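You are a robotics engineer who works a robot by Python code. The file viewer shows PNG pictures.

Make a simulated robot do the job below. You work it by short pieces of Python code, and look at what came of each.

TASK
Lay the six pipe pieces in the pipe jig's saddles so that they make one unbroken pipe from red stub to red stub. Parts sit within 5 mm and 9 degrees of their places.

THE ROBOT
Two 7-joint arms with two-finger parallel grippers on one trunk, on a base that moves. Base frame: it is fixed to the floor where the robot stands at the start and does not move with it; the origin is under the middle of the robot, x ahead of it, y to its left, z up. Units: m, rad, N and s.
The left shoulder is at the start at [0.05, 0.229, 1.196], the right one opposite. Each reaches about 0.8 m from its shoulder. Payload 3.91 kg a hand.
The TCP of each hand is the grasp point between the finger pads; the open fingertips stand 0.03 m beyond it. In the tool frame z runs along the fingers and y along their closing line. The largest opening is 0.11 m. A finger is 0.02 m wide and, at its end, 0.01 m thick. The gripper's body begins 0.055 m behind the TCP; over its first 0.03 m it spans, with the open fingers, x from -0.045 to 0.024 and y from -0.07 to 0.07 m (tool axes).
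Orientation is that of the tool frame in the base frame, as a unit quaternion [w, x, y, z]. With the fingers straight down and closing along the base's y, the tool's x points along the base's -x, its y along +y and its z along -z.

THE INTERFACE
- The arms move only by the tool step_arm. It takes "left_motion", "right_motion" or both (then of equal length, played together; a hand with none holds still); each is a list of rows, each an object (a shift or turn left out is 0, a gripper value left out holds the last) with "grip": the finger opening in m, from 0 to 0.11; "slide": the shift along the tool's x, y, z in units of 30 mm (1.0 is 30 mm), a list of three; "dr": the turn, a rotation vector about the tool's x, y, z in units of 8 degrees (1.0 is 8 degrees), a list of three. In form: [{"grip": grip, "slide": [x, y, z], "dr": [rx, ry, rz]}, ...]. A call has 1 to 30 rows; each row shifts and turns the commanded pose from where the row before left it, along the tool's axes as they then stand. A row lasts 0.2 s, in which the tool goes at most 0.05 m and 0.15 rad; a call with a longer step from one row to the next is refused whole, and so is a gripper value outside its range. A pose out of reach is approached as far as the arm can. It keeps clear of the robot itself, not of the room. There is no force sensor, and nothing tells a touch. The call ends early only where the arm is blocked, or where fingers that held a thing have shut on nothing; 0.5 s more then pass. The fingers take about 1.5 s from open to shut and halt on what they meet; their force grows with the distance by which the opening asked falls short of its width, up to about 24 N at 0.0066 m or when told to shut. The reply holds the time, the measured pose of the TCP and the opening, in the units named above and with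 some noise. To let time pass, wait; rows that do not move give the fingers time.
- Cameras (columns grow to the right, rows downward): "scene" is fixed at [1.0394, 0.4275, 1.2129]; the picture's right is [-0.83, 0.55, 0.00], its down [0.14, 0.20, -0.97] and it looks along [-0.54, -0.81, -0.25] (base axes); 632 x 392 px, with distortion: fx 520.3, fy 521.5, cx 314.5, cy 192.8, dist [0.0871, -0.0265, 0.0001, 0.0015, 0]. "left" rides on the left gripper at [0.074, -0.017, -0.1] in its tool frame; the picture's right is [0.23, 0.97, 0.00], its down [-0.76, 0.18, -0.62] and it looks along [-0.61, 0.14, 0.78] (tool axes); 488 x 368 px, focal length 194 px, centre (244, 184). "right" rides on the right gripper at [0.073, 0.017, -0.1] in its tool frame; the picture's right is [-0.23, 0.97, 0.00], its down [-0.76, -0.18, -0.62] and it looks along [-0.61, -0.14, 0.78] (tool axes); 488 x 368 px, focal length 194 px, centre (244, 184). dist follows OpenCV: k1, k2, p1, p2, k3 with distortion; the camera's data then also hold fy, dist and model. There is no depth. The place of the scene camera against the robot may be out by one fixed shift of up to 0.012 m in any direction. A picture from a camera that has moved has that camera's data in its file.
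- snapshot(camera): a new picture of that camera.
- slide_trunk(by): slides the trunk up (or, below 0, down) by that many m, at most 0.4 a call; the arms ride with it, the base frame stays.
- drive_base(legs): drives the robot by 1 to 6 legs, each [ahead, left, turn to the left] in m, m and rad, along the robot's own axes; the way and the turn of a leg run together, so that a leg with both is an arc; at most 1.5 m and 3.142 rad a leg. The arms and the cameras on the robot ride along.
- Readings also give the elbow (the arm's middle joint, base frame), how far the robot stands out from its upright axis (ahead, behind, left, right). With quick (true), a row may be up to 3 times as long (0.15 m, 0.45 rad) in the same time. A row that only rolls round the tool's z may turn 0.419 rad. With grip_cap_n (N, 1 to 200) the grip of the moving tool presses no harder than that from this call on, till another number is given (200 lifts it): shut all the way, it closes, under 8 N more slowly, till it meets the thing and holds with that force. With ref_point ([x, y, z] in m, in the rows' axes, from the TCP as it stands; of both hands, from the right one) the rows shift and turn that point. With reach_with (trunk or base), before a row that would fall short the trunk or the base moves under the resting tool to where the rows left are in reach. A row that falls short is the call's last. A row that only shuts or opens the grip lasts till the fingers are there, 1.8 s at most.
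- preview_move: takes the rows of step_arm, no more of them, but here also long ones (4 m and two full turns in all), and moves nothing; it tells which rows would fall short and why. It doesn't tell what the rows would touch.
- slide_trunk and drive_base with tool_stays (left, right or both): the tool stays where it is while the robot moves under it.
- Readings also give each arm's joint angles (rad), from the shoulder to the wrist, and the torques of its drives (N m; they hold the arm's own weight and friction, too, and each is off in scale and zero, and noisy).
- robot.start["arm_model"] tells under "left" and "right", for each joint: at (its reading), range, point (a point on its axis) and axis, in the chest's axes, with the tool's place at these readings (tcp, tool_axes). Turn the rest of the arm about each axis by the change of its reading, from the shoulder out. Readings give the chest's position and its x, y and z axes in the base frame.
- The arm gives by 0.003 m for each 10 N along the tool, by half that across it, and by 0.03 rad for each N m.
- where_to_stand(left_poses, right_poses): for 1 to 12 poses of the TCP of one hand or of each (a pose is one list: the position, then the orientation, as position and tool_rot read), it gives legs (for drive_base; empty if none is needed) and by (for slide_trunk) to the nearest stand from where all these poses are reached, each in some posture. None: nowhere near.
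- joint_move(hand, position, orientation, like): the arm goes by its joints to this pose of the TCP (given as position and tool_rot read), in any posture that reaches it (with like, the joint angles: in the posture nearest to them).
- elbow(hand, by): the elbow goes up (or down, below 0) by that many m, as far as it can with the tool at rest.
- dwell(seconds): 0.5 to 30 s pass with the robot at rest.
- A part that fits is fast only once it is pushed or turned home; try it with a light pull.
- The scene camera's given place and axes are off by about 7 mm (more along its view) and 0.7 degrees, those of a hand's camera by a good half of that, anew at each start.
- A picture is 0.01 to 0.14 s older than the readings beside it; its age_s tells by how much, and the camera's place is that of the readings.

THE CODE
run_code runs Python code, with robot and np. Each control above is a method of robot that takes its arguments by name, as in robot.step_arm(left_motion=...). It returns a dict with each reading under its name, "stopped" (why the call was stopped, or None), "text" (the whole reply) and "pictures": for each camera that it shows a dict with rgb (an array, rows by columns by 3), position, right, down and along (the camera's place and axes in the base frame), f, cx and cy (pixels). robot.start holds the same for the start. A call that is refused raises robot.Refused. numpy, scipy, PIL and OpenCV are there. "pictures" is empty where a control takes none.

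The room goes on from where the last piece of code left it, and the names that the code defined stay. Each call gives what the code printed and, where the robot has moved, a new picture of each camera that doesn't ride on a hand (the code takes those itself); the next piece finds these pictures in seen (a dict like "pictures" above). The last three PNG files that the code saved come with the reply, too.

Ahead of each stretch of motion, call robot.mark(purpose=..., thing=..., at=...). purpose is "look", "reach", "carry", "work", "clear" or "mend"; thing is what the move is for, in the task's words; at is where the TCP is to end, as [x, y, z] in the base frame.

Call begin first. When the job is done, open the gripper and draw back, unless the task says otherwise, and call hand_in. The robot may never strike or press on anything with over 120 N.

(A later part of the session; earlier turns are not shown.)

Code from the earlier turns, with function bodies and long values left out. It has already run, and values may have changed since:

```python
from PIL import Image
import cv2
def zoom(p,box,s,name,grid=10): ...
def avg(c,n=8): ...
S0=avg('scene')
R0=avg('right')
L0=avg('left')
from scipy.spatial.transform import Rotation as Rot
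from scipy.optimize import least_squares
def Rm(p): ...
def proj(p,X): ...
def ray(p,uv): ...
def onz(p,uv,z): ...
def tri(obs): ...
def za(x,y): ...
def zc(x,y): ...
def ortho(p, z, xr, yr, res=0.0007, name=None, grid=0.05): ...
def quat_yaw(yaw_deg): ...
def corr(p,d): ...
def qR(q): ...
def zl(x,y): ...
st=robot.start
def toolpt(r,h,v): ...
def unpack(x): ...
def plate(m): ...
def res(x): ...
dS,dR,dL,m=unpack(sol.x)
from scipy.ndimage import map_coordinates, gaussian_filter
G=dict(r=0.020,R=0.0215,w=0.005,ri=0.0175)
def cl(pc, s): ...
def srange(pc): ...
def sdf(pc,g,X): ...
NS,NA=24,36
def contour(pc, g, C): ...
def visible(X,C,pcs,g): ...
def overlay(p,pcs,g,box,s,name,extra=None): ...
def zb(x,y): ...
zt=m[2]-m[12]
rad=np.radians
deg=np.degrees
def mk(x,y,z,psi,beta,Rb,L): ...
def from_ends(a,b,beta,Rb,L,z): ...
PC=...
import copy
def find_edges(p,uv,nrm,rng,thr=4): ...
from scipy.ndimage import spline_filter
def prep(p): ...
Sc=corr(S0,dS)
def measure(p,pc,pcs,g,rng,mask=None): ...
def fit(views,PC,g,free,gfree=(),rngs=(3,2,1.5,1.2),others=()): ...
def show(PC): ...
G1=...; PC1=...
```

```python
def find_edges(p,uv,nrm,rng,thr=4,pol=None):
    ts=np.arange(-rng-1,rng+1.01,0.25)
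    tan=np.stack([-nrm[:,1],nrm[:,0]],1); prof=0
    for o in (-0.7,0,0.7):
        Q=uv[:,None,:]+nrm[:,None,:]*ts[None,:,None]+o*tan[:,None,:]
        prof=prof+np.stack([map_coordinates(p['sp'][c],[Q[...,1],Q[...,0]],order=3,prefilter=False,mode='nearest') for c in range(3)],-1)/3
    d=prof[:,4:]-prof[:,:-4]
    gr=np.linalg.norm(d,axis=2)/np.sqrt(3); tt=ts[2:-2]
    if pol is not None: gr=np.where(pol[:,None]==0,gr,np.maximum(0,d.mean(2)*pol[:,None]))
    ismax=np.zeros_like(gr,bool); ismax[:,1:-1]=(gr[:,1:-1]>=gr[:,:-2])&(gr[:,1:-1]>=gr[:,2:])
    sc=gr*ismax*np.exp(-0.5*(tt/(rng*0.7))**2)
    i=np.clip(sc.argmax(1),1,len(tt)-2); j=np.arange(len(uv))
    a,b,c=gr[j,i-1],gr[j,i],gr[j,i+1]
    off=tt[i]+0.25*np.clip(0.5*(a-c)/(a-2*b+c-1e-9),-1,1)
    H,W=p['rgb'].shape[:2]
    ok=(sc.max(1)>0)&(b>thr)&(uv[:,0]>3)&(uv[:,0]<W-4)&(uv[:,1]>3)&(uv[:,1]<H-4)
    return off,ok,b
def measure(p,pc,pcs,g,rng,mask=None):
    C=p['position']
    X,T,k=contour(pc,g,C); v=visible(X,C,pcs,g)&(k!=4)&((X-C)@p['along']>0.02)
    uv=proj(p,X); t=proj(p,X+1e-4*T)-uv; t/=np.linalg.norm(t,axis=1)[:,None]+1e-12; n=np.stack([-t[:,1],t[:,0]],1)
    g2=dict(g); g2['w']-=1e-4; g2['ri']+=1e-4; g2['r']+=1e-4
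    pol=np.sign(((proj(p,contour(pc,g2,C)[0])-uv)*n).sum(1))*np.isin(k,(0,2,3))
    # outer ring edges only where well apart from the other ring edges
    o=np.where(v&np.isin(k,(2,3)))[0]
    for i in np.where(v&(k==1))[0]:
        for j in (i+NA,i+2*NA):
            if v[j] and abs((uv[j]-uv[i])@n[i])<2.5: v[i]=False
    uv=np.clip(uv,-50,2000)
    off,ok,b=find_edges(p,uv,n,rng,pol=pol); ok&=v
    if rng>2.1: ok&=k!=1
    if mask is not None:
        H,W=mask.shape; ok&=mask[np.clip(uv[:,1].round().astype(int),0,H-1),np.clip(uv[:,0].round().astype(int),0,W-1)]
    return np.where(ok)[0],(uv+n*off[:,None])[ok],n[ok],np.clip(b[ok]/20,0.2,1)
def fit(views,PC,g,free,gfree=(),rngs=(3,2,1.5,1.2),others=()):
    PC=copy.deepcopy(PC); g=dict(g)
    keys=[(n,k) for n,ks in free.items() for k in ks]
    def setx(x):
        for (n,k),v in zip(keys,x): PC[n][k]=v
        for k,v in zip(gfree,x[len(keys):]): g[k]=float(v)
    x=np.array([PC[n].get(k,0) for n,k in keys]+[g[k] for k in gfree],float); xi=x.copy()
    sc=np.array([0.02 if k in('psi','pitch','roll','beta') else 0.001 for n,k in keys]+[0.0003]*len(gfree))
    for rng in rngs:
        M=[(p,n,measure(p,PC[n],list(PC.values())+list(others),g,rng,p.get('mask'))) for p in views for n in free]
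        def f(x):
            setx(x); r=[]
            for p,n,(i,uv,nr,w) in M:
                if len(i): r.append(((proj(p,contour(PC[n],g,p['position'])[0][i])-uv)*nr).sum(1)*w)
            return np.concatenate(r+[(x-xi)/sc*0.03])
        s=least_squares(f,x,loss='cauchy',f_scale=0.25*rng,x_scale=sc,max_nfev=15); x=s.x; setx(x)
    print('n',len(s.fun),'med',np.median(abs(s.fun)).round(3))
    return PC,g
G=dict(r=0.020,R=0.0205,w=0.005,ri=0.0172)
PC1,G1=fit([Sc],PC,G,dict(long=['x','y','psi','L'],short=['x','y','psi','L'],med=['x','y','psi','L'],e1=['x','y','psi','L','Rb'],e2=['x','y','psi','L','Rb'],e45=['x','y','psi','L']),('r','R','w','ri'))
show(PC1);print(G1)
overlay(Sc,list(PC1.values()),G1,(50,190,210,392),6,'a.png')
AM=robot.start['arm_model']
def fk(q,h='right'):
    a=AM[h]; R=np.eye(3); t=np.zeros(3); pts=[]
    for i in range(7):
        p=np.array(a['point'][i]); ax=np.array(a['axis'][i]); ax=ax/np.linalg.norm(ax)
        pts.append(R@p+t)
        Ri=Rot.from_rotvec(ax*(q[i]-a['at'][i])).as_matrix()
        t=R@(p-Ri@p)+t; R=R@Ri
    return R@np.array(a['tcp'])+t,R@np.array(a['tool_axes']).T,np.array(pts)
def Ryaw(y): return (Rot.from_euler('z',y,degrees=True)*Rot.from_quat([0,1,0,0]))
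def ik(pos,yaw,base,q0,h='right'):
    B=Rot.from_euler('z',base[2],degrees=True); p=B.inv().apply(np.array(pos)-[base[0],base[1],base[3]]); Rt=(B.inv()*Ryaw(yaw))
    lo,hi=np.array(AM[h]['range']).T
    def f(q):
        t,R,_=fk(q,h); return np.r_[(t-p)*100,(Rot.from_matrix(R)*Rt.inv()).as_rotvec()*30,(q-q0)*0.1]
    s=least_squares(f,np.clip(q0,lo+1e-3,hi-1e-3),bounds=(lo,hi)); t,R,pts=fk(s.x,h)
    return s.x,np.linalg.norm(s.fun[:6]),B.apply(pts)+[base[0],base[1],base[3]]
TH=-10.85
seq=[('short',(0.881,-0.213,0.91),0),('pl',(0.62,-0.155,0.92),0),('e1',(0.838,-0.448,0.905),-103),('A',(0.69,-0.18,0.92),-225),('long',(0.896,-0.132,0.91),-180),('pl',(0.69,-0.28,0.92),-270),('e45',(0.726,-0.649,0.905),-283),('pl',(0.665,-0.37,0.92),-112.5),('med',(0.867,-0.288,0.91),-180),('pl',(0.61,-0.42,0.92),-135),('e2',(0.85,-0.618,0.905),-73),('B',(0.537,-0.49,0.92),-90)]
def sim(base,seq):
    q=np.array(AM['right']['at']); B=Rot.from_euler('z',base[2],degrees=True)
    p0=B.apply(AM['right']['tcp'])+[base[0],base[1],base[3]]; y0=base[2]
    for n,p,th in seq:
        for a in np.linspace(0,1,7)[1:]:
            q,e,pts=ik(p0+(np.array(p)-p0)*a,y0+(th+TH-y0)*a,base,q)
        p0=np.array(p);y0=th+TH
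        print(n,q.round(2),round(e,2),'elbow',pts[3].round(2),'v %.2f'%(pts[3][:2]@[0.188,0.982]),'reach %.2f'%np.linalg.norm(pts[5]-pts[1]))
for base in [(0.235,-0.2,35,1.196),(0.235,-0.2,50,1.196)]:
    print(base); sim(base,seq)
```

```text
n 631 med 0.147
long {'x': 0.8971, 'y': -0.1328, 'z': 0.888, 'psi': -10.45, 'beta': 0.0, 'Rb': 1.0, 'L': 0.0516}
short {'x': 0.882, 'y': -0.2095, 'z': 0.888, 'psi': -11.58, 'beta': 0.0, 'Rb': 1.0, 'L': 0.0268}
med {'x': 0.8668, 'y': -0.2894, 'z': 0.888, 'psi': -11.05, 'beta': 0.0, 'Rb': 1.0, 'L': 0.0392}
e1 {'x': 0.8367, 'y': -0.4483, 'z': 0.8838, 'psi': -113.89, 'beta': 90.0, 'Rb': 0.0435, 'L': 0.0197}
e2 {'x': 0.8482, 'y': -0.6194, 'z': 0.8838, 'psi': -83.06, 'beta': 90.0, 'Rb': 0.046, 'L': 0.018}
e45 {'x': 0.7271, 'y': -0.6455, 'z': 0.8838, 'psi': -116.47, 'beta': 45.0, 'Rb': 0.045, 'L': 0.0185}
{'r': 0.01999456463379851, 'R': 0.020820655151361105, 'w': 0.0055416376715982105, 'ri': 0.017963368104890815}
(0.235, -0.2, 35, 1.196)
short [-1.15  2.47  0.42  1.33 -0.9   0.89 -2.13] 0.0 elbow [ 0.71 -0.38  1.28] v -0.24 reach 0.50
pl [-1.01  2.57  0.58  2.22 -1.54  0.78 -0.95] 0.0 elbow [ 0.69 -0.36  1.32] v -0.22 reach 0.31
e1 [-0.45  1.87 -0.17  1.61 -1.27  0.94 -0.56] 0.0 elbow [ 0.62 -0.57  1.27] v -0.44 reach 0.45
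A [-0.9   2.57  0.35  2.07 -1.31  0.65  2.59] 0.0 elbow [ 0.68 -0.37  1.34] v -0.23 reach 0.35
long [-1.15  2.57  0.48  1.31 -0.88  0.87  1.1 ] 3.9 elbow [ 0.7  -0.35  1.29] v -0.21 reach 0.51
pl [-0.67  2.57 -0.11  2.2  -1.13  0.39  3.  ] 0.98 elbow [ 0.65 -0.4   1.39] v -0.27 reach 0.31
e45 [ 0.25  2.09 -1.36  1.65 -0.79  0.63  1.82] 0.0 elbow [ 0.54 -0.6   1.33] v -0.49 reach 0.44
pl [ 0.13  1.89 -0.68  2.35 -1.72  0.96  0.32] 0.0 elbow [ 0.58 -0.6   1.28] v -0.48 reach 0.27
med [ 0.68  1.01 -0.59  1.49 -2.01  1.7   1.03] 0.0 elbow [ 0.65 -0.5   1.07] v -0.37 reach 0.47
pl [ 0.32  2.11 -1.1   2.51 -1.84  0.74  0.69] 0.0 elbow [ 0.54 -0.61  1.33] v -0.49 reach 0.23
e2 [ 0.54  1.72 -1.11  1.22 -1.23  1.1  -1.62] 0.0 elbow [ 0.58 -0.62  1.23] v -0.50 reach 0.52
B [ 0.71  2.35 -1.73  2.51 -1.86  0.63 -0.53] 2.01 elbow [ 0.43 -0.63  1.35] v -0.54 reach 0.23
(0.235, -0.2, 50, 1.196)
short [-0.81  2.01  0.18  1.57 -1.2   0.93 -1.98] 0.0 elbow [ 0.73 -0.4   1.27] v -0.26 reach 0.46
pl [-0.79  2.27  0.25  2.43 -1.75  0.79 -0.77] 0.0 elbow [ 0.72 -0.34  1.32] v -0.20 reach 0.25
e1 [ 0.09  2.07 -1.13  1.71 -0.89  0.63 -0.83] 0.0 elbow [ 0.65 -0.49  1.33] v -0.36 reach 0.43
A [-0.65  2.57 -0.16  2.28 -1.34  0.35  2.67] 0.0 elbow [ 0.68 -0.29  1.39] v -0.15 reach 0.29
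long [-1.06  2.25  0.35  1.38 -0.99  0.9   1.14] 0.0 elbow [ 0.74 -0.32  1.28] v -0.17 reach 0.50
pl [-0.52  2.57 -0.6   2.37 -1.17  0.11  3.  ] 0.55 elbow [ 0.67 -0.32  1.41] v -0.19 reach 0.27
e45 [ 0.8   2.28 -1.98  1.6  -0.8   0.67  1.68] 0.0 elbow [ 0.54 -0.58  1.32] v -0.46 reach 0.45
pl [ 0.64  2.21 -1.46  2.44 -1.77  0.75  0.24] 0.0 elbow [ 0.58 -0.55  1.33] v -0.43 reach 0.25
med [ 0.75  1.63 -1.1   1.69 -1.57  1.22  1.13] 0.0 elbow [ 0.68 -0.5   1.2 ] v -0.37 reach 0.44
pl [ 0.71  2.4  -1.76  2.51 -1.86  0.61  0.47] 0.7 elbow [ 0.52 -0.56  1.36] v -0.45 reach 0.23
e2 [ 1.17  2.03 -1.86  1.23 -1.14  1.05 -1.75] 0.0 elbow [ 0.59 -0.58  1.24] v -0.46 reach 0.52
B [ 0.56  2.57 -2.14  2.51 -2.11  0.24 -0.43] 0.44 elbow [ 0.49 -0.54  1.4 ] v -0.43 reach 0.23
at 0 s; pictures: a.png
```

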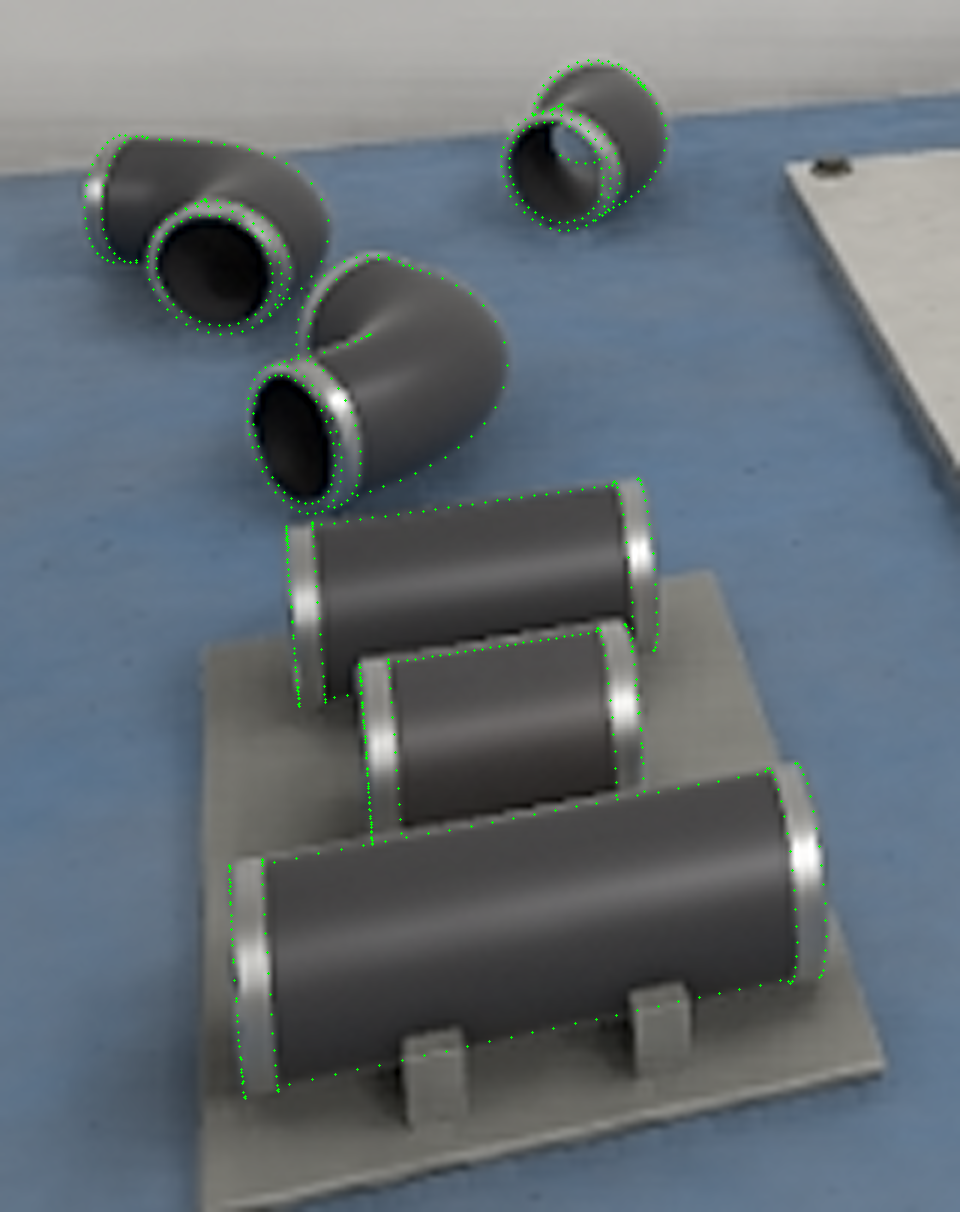

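```python
seq2=[]
for n,p,th in seq:
    seq2+=[(n+'^',(p[0],p[1],p[2]+0.06),th),(n,p,th)]
for base in [(0.218,-0.145,35,1.196),(0.218,-0.145,35,1.25)]:
    print(base); sim(base,seq2)
```

```text
(0.218, -0.145, 35, 1.196)
short^ [-0.97  2.33  0.38  1.35 -0.93  1.03 -2.23] 0.0 elbow [ 0.67 -0.37  1.3 ] v -0.24 reach 0.50
short [-1.13  2.35  0.4   1.31 -0.93  0.91 -2.24] 0.0 elbow [ 0.69 -0.36  1.27] v -0.23 reach 0.51
pl^ [-0.59  2.57  0.26  2.34 -1.23  0.66 -1.29] 0.0 elbow [ 0.62 -0.35  1.4 ] v -0.22 reach 0.27
pl [-0.83  2.57  0.28  2.3  -1.54  0.59 -1.06] 0.0 elbow [ 0.65 -0.32  1.36] v -0.19 reach 0.29
e1^ [-0.3   2.08 -0.47  1.51 -0.88  0.91 -0.9 ] 0.0 elbow [ 0.6  -0.49  1.33] v -0.37 reach 0.47
e1 [-0.51  1.99 -0.34  1.46 -0.94  0.82 -0.87] 0.0 elbow [ 0.62 -0.5   1.29] v -0.37 reach 0.48
A^ [-0.57  2.57  0.08  2.15 -1.    0.63  2.22] 0.0 elbow [ 0.61 -0.35  1.41] v -0.23 reach 0.33
A [-0.78  2.57  0.1   2.11 -1.21  0.51  2.39] 0.0 elbow [ 0.65 -0.33  1.37] v -0.20 reach 0.34
long^ [-1.15  2.51  0.55  1.14 -0.88  1.1   0.95] 0.0 elbow [ 0.69 -0.31  1.28] v -0.17 reach 0.54
long [-1.15  2.57  0.34  1.23 -0.73  0.87  0.91] 2.04 elbow [ 0.69 -0.29  1.29] v -0.16 reach 0.52
pl^ [-0.36  2.57 -0.35  2.24 -0.87  0.49  2.62] 0.0 elbow [ 0.58 -0.38  1.43] v -0.27 reach 0.30
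pl [-0.62  2.57 -0.31  2.2  -1.02  0.29  2.77] 0.0 elbow [ 0.62 -0.35  1.39] v -0.23 reach 0.31
e45^ [ 0.33  2.14 -1.38  1.45 -0.67  0.86  1.62] 0.0 elbow [ 0.51 -0.55  1.34] v -0.45 reach 0.48
e45 [ 0.32  2.01 -1.44  1.4  -0.68  0.75  1.62] 0.0 elbow [ 0.53 -0.56  1.3 ] v -0.45 reach 0.49
pl^ [ 0.45  2.13 -0.91  2.31 -1.41  0.97 -0.06] 0.0 elbow [ 0.5  -0.56  1.34] v -0.45 reach 0.28
pl [ 0.36  1.99 -0.99  2.26 -1.62  0.87  0.06] 0.0 elbow [ 0.53 -0.56  1.3 ] v -0.45 reach 0.30
med^ [ 0.8   1.19 -0.65  1.48 -1.85  1.73  0.94] 0.0 elbow [ 0.64 -0.48  1.12] v -0.35 reach 0.48
med [ 0.7   1.16 -0.69  1.43 -1.89  1.58  0.93] 0.0 elbow [ 0.63 -0.48  1.1 ] v -0.35 reach 0.49
pl^ [ 0.69  2.34 -1.26  2.43 -1.45  0.9   0.17] 0.0 elbow [ 0.43 -0.57  1.35] v -0.48 reach 0.25
pl [ 0.63  2.17 -1.4   2.38 -1.7   0.78  0.33] 0.0 elbow [ 0.47 -0.57  1.33] v -0.48 reach 0.26
e2^ [ 0.86  1.69 -1.19  0.97 -1.32  1.36 -1.8 ] 0.0 elbow [ 0.56 -0.56  1.21] v -0.45 reach 0.56
e2 [ 0.8   1.62 -1.3   0.91 -1.22  1.2  -1.84] 0.0 elbow [ 0.57 -0.55  1.2 ] v -0.44 reach 0.57
B^ [ 0.58  2.57 -1.57  2.45 -1.39  0.61 -0.99] 1.67 elbow [ 0.39 -0.53  1.4 ] v -0.45 reach 0.25
B [ 0.34  2.4  -1.64  2.42 -1.71  0.29 -0.68] 0.0 elbow [ 0.46 -0.53  1.4 ] v -0.43 reach 0.25
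(0.218, -0.145, 35, 1.25)
short^ [-1.12  2.34  0.41  1.32 -0.94  0.93 -2.23] 0.0 elbow [ 0.68 -0.36  1.33] v -0.23 reach 0.51
short [-1.15  2.57  0.06  1.33 -0.46  0.64 -2.48] 1.63 elbow [ 0.69 -0.3   1.34] v -0.17 reach 0.51
pl^ [-0.81  2.57  0.27  2.3  -1.51  0.59 -1.08] 0.0 elbow [ 0.65 -0.32  1.42] v -0.19 reach 0.29
pl [-1.04  2.57  0.31  2.22 -1.78  0.56 -0.88] 0.0 elbow [ 0.68 -0.3   1.37] v -0.17 reach 0.31
e1^ [-0.44  1.96 -0.35  1.47 -1.    0.86 -0.84] 0.0 elbow [ 0.61 -0.5   1.34] v -0.38 reach 0.48
e1 [-0.79  1.89 -0.09  1.38 -1.03  0.77 -0.84] 0.0 elbow [ 0.63 -0.5   1.3 ] v -0.37 reach 0.50
A^ [-0.75  2.57  0.1   2.12 -1.18  0.52  2.37] 0.0 elbow [ 0.64 -0.33  1.43] v -0.20 reach 0.33
A [-0.97  2.57  0.14  2.04 -1.41  0.44  2.56] 0.0 elbow [ 0.67 -0.31  1.38] v -0.18 reach 0.35
long^ [-1.15  2.57  0.36  1.21 -0.73  0.89  0.91] 1.73 elbow [ 0.69 -0.29  1.34] v -0.16 reach 0.52
long [-1.15  2.57  0.26  1.34 -0.71  0.69  0.92] 5.17 elbow [ 0.69 -0.3   1.34] v -0.16 reach 0.50
pl^ [-0.59  2.57 -0.32  2.2  -1.    0.31  2.75] 0.0 elbow [ 0.62 -0.36  1.45] v -0.23 reach 0.31
pl [-0.85  2.57 -0.26  2.12 -1.24  0.16  3.  ] 0.22 elbow [ 0.66 -0.33  1.41] v -0.20 reach 0.33
e45^ [ 0.29  2.02 -1.42  1.41 -0.65  0.75  1.6 ] 0.0 elbow [ 0.53 -0.56  1.36] v -0.45 reach 0.49
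e45 [ 0.28  1.87 -1.47  1.32 -0.64  0.67  1.59] 0.0 elbow [ 0.55 -0.56  1.32] v -0.45 reach 0.51
pl^ [ 0.29  2.03 -0.93  2.27 -1.58  0.83  0.05] 0.0 elbow [ 0.53 -0.55  1.37] v -0.44 reach 0.29
pl [ 0.21  1.86 -0.98  2.19 -1.79  0.79  0.15] 0.0 elbow [ 0.56 -0.55  1.32] v -0.44 reach 0.32
med^ [ 0.72  1.17 -0.7   1.44 -1.88  1.59  0.93] 0.0 elbow [ 0.63 -0.48  1.16] v -0.35 reach 0.49
med [ 0.64  1.11 -0.73  1.36 -1.92  1.46  0.9 ] 0.0 elbow [ 0.63 -0.47  1.14] v -0.34 reach 0.50
pl^ [ 0.44  2.21 -1.28  2.39 -1.65  0.66  0.33] 0.0 elbow [ 0.48 -0.56  1.41] v -0.45 reach 0.26
pl [ 0.41  2.02 -1.38  2.3  -1.92  0.62  0.53] 0.0 elbow [ 0.52 -0.56  1.36] v -0.46 reach 0.29
e2^ [ 0.74  1.63 -1.23  0.92 -1.22  1.21 -1.84] 0.0 elbow [ 0.57 -0.55  1.25] v -0.44 reach 0.56
e2 [ 0.67  1.51 -1.3   0.79 -1.13  1.1  -1.9 ] 0.0 elbow [ 0.59 -0.54  1.22] v -0.42 reach 0.58
B^ [ 0.46  2.43 -1.67  2.43 -1.66  0.39 -0.76] 0.0 elbow [ 0.43 -0.54  1.45] v -0.45 reach 0.25
B [ 0.63  2.22 -1.86  2.34 -2.05  0.44 -0.44] 0.0 elbow [ 0.45 -0.58  1.39] v -0.48 reach 0.28
at 0 s; pictures: none, as the robot has not moved
```

```python
PC=PC1;G=G1
th=rad(35);V=np.array([[np.sin(th),-(1-np.cos(th))],[1-np.cos(th),np.sin(th)]])/th
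a,l=np.linalg.solve(V,[0.214,-0.143])
robot.mark(purpose='reach',thing='pipe pieces',at=[0.69,-0.22,1.2])
r=robot.drive_base(legs=[[float(a),float(l),float(th)]]); print(r['text']); last=r
def look(n=6):
    p=prep(avg('right',n)); p['tp']=np.array(last['right_position']); p['tq']=np.array(last['right_tool_rot']); p['open']=last['right_opening']; return p
V1=look(); S1=prep(avg('scene',6)); L1=prep(avg('left',6)); r1=r
zoom(V1,(0,0,488,368),3,'a.png',20);zoom(L1,(0,0,488,368),2,'b.png',20)
```

```text
t: 2.3
left_position: [0.4995, 0.0705, 1.1782]
left_tool_rot: [0.0, -0.302, 0.953, 0.0]
left_opening: 0.1099
left_joint angles: [1.948, 0.305, -1.414, 1.794, -1.154, 1.742, -1.587]
left_joint torques: [12.89, 0.57, 5.15, -2.06, -0.03, 0.07, 0.01]
left_elbow: [0.3104, 0.298, 1.3091]
right_position: [0.6911, -0.2176, 1.204]
right_tool_rot: [-0.001, -0.301, 0.953, 0.0]
right_opening: 0.11
right_joint angles: [-0.066, 2.171, 0.398, 1.974, -0.902, 1.587, -2.588]
right_joint torques: [6.23, 8.44, 5.29, -1.97, -0.07, 0.01, -0.03]
right_elbow: [0.5574, -0.4872, 1.3768]
trunk travel left (down, up): [-0.416, 0.087]
robot x, y, heading: [0.2156, -0.1402, 0.616]
stands out: [0.405, 0.295, 0.358, 0.555]
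chest position: [0.217, -0.14, 1.1963]
chest axes: [[0.818, 0.5752, -0.0004], [-0.5752, 0.818, 0.0004], [0.0006, -0.0001, 1.0]]
at 2 s; pictures: scene, a.png, b.png
```

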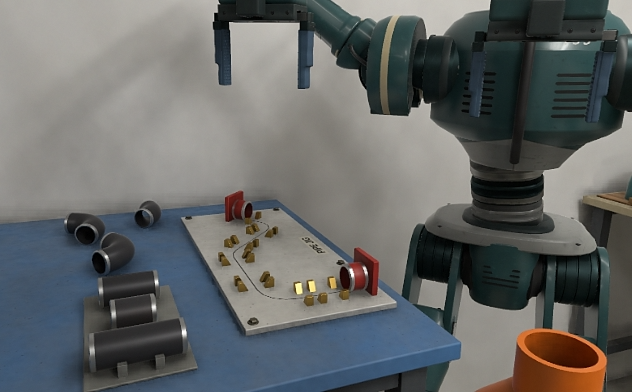

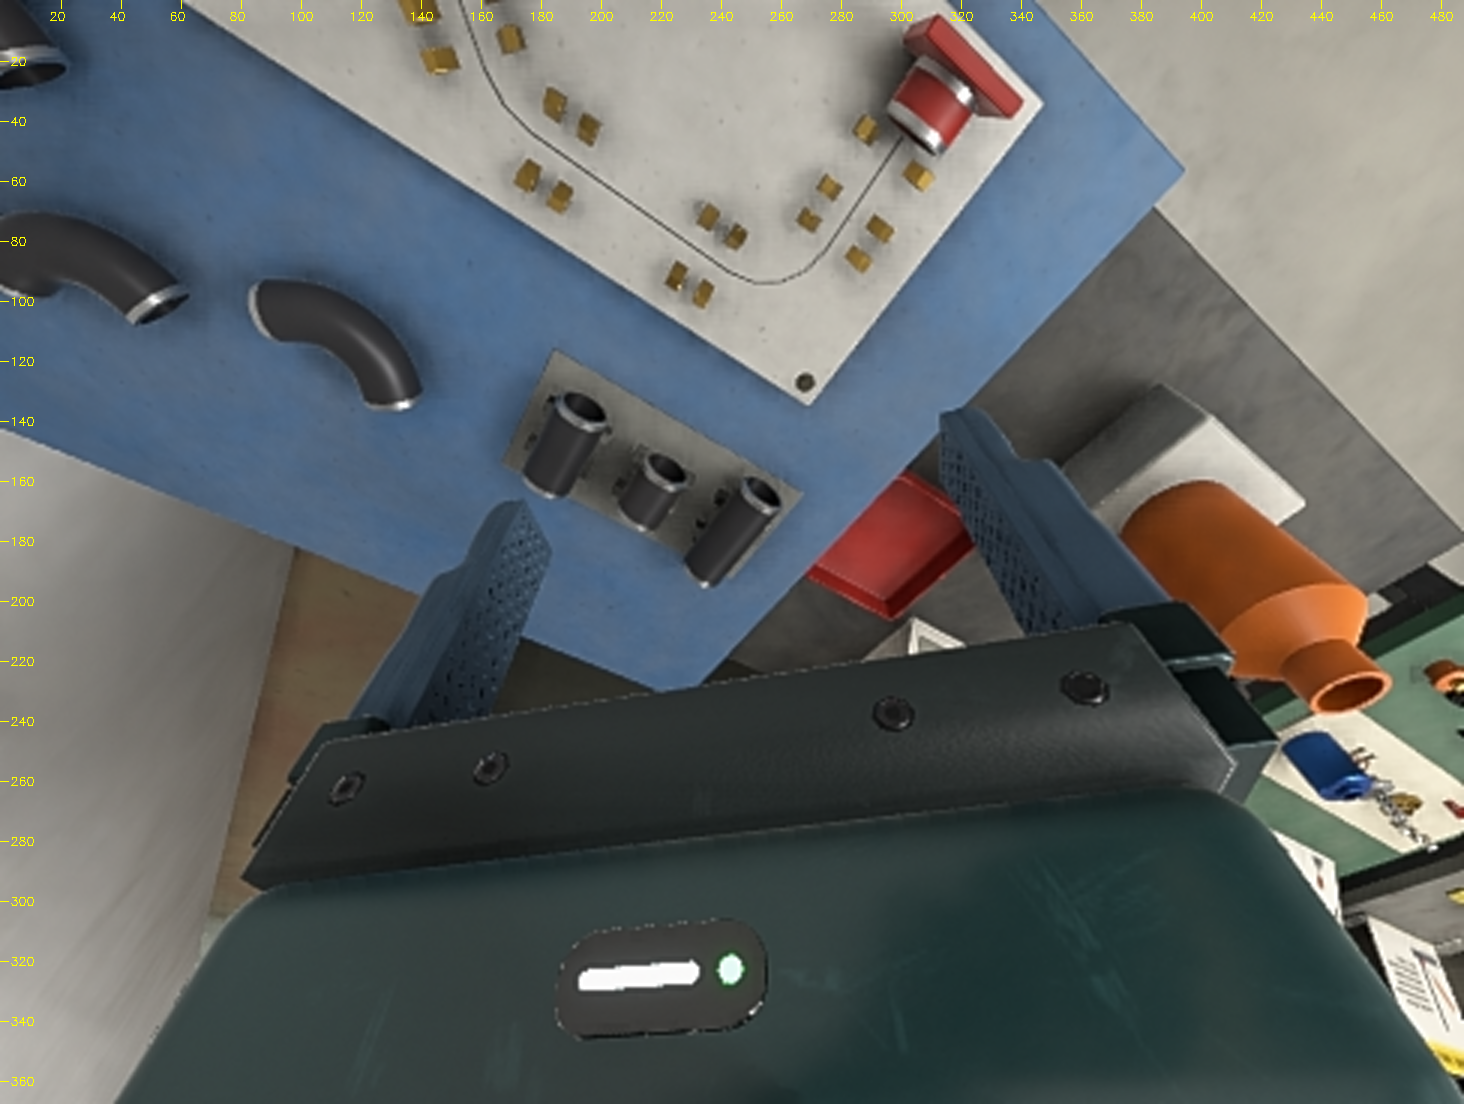

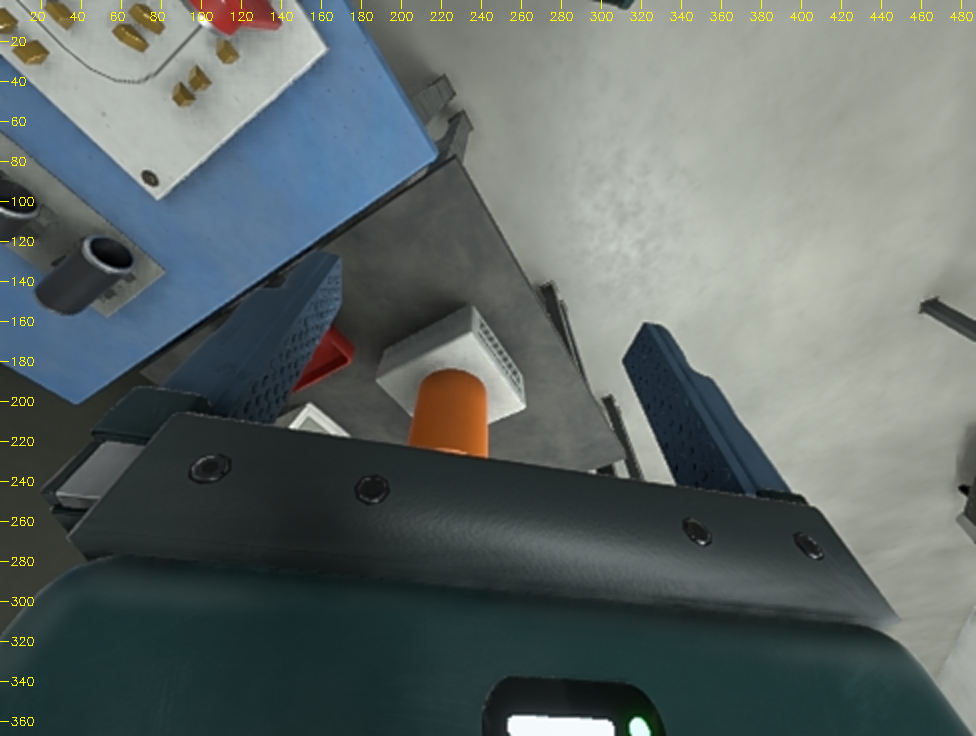

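```python
np.set_printoptions(precision=5,suppress=True,linewidth=150)
for p,r,h in [(R0,st,'right'),(V1,r1,'right'),(L0,st,'left'),(L1,r1,'left')]:
    R=qR(r[h+'_tool_rot']); print(h,r[h+'_tool_rot'],R.inv().apply(p['position']-r[h+'_position']),R.inv().apply(p['along']),R.inv().apply(p['right']))
p=robot.snapshot(camera='right')['pictures']['right'];print(p['position'],V1['position'])
zoom(V1,(200,0,360,140),8,'a.png',10);zoom(V1,(155,105,285,205),10,'b.png',10)
```

```text
right [0.0, 0.001, 1.0, 0.0] [ 0.07423  0.01495 -0.1007 ] [-0.60788 -0.14008  0.7816 ] [-0.22525  0.97425 -0.0005 ]
right [-0.001, -0.301, 0.953, 0.0] [ 0.07341  0.01723 -0.09885] [-0.60833 -0.14176  0.78096] [-0.2269   0.97397 -0.00005]
left [0.0, -0.001, 1.0, 0.0] [ 0.07294 -0.01795 -0.0983 ] [-0.60668  0.14099  0.7823 ] [ 0.22555  0.97425 -0.0007 ]
left [0.0, -0.302, 0.953, 0.0] [ 0.07306 -0.01776 -0.1009 ] [-0.60536  0.14232  0.7832 ] [ 0.22763  0.97372 -0.0011 ]
[ 0.6213 -0.2456  1.303 ] [ 0.6213 -0.2456  1.303 ]
at 2 s; pictures: a.png, b.png
```

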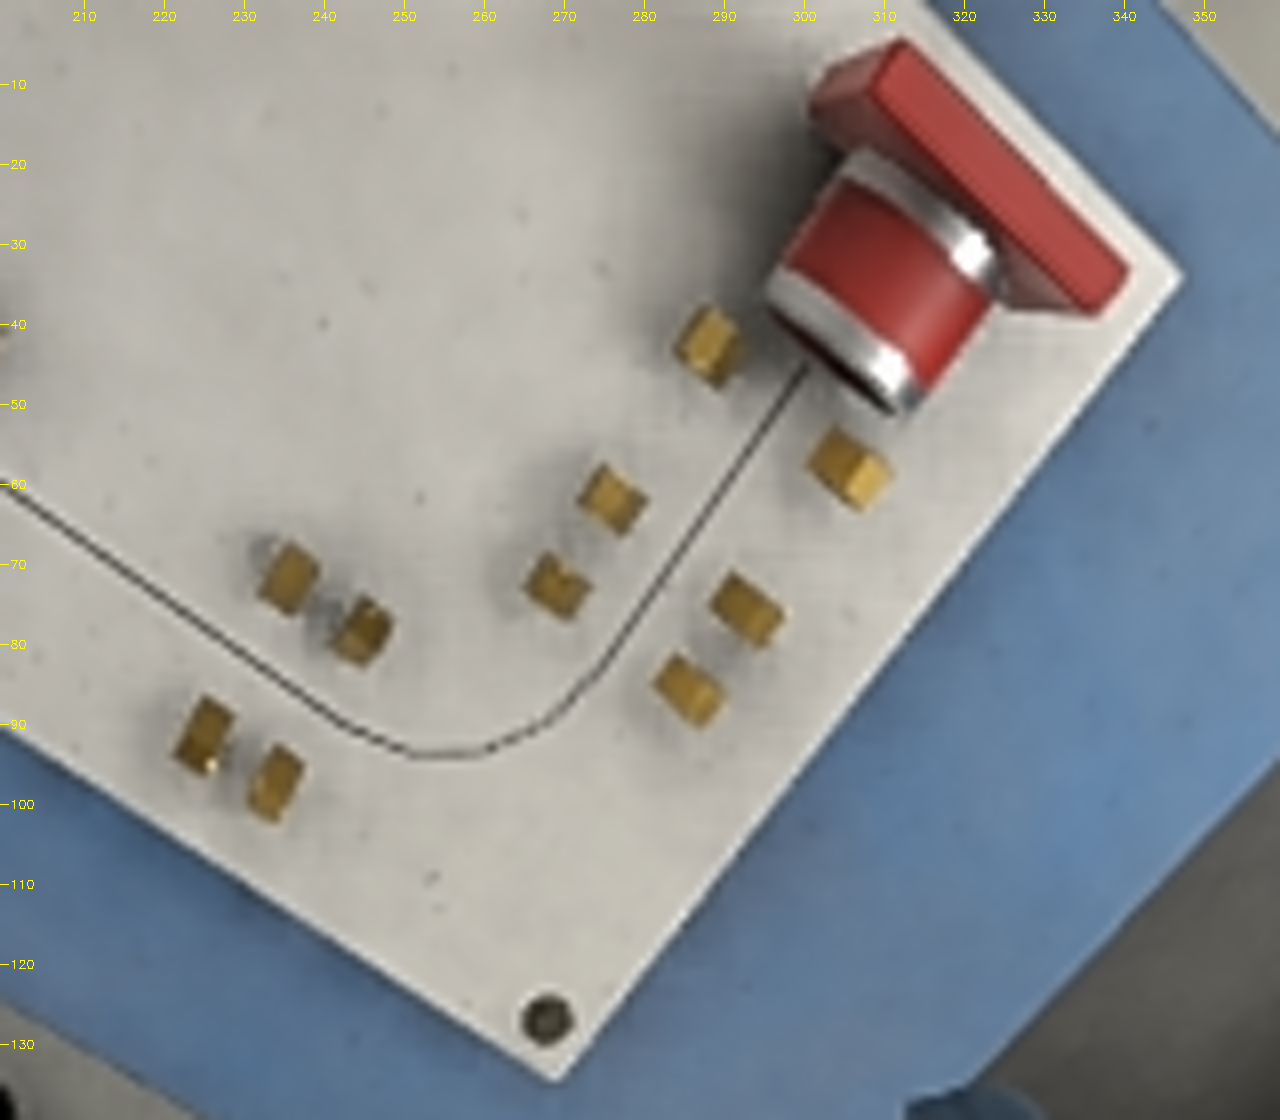

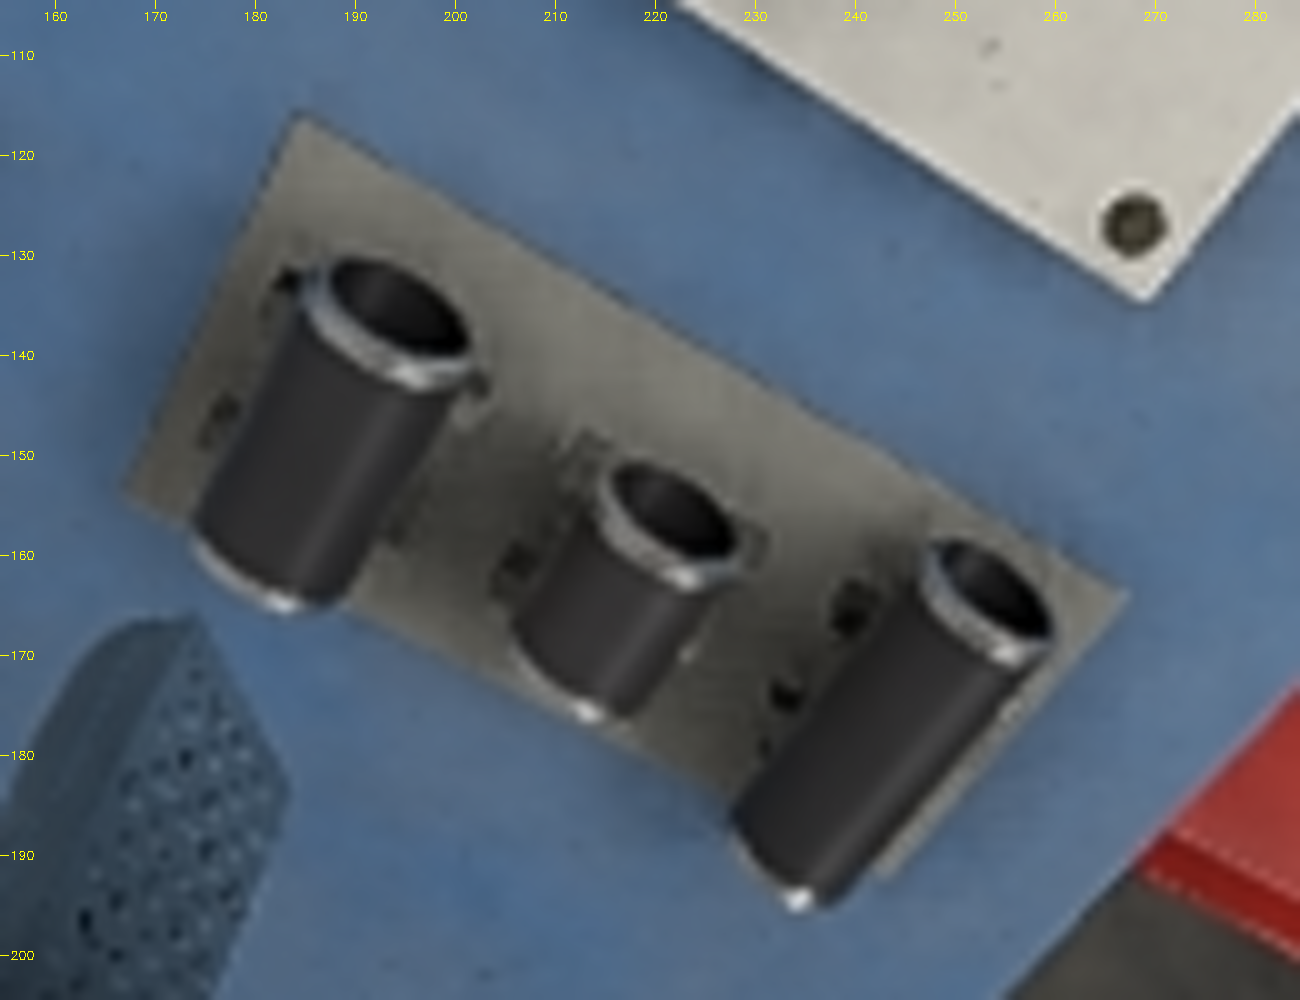

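```python
np.set_printoptions(precision=4,suppress=True,linewidth=150)
J=dict(x=m[0],y=m[1],z=m[2],th=m[3],D=m[4],W=m[5],T=0.008,us=0.052,vs=-0.057,Ls=0.055,Ll=0.105,Lm=0.080,Le=0.020,L45=0.020,Rb=0.045,h=0.023,sa=0.010,sw=0.0045,y1=0.012,y2=0.026,y3=0.021,sh=0.013,stl=0.015,sg=0.0007,
  lu0=m[14],lu1=m[16],lv0=m[15],lv1=m[17],tu=-0.0284,tv=0.109)
def j2w(J,P):
    c,s=np.cos(J['th']),np.sin(J['th']); P=np.atleast_2d(P)
    return np.stack([J['x']+c*P[:,0]-s*P[:,1],J['y']+s*P[:,0]+c*P[:,1],J['z']+P[:,2]],1)
def w2j(J,P):
    c,s=np.cos(J['th']),np.sin(J['th']); P=np.atleast_2d(P)-[J['x'],J['y'],J['z']]
    return np.stack([c*P[:,0]+s*P[:,1],-s*P[:,0]+c*P[:,1],P[:,2]],1)
def segs(J):
    q=J['Rb']*np.pi/2;k=1/J['Rb']
    return [(J['Ls'],0),(J['Le'],0),(q,-k),(J['Le'],0),(J['Ll'],0),(J['L45'],0),(q/2,-k),(J['L45'],0),(J['Lm'],0),(J['Le'],0),(q,k),(J['Le'],0)]
def joints(J):
    c=np.r_[0,np.cumsum([l for l,k in segs(J)])]; return c[[0,1,4,5,8,9,12]]
def route(J,s):
    s=np.atleast_1d(s).astype(float); p=np.tile([J['us'],J['vs']],(len(s),1)); a=np.zeros(len(s)); c=0; sg=segs(J)
    for i,(l,k) in enumerate(sg):
        d=np.clip(s-c,0 if i else -1,l if i<len(sg)-1 else 1)
        if k==0: p=p+d[:,None]*np.stack([np.cos(a),np.sin(a)],1)
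        else:
            b=a+k*d; p=p+np.stack([np.sin(b)-np.sin(a),np.cos(a)-np.cos(b)],1)/k; a=b
        c+=l
    return j2w(J,np.c_[p,np.zeros(len(s))]),a+J['th']
def places(J):
    j=joints(J); P,a=route(J,np.r_[(j[1:]+j[:-1])/2,-J['stl'],j[-1]+J['stl']]); o={}
    for i,(n,beta,L,fl) in enumerate([('short',0,J['Ls']/2,0),('e1',90,J['Le'],1),('long',0,J['Ll']/2,0),('e45',45,J['L45'],1),('med',0,J['Lm']/2,0),('e2',90,J['Le'],0),('stubA',0,J['stl'],0),('stubB',0,J['stl'],0)]):
        o[n]=dict(x=P[i,0],y=P[i,1],z=P[i,2]+J['h'],psi=a[i]+fl*np.pi,beta=rad(beta),Rb=J['Rb'] if beta else 1,L=L-J['sg'])
    return o
def saddles(J):
    j=joints(J); s=np.sort(np.r_[j[:-1]+J['sa'],j[1:]-J['sa']]); P,a=route(J,s)
    t=np.stack([np.cos(a),np.sin(a),0*a],1); n=np.stack([-np.sin(a),np.cos(a),0*a],1)
    pr=np.array([(J['y1'],0),(J['y2'],0),(J['y2'],J['sh']),(J['y3'],J['sh'])])
    L=np.array([[(e*J['sw'],sg*y,z) for e in(-1,1) for y,z in pr] for sg in(1,-1)])
    V=P[:,None,None,:]+L[None,:,:,0:1]*t[:,None,None,:]+L[None,:,:,1:2]*n[:,None,None,:]+L[None,:,:,2:3]*np.array([0,0,1.])
    return V.reshape(-1,8,3)
def flanges(J):
    j=joints(J); P,a=route(J,[-0.035,j[-1]+0.035]); o=[]
    for p,b in zip(P,a):
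        t=np.array([np.cos(b),np.sin(b),0]);n=np.array([-t[1],t[0],0])
        o.append([p+e*0.005*t+y*n+[0,0,z] for e in(-1,1) for y,z in[(-.034,0),(.034,0),(.034,.058),(-.034,.058)]])
    return np.array(o)
BE=[(0,1),(1,2),(2,3),(3,0),(4,5),(5,6),(6,7),(7,4),(0,4),(1,5),(2,6),(3,7)]
BEa,BEb=np.array(BE).T
def boxpts(V,fr=(0.35,0.65)):
    a=V[:,BEa];b=V[:,BEb]; f=np.array(fr)[None,None,:,None]
    return (a[:,:,None]*(1-f)+b[:,:,None]*f).reshape(-1,3),np.repeat((b-a)[:,:,None],len(fr),2).reshape(-1,3)
def jiglines(J):
    D,W,T=J['D'],J['W'],J['T']; L=[]
    def rect(u0,u1,v0,v1,z,nu,nv): 
        return [((u0,v0,z),(u1,v0,z),nu),((u1,v0,z),(u1,v1,z),nv),((u1,v1,z),(u0,v1,z),nu),((u0,v1,z),(u0,v0,z),nv)]
    L+=rect(0,D,0,-W,0,30,60)+rect(J['lu0'],J['lu1'],-J['lv0'],-J['lv1'],0,4,12)
    X=[];Tn=[];K=[]
    for i,(a,b,n) in enumerate(L):
        a,b=j2w(J,[a,b]); f=((np.arange(n)+.5)/n)[:,None]; X.append(a+(b-a)*f);Tn.append(np.tile((b-a)/np.linalg.norm(b-a),(n,1)));K+=[i]*n
    return np.vstack(X),np.vstack(Tn),np.array(K)
def routepts(J):
    P,a=route(J,np.linspace(0,1,160)*joints(J)[-1]); return P,np.stack([np.cos(a),np.sin(a),0*a],1)
def jigextra(J): return np.vstack([jiglines(J)[0],routepts(J)[0],boxpts(saddles(J),(0,.25,.5,.75))[0],boxpts(flanges(J),np.linspace(0,1,12))[0]])
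Vc=corr(V1,dR); pl=places(J)
overlay(Vc,[pl['stubA'],pl['stubB']]+list(PC.values()),G,(160,0,360,200),6,'a.png',jigextra(J))
overlay(Sc,[pl['stubA'],pl['stubB']],G,(170,180,410,345),6,'b.png',jigextra(J))
```

```text
at 2 s; pictures: a.png, b.png
```

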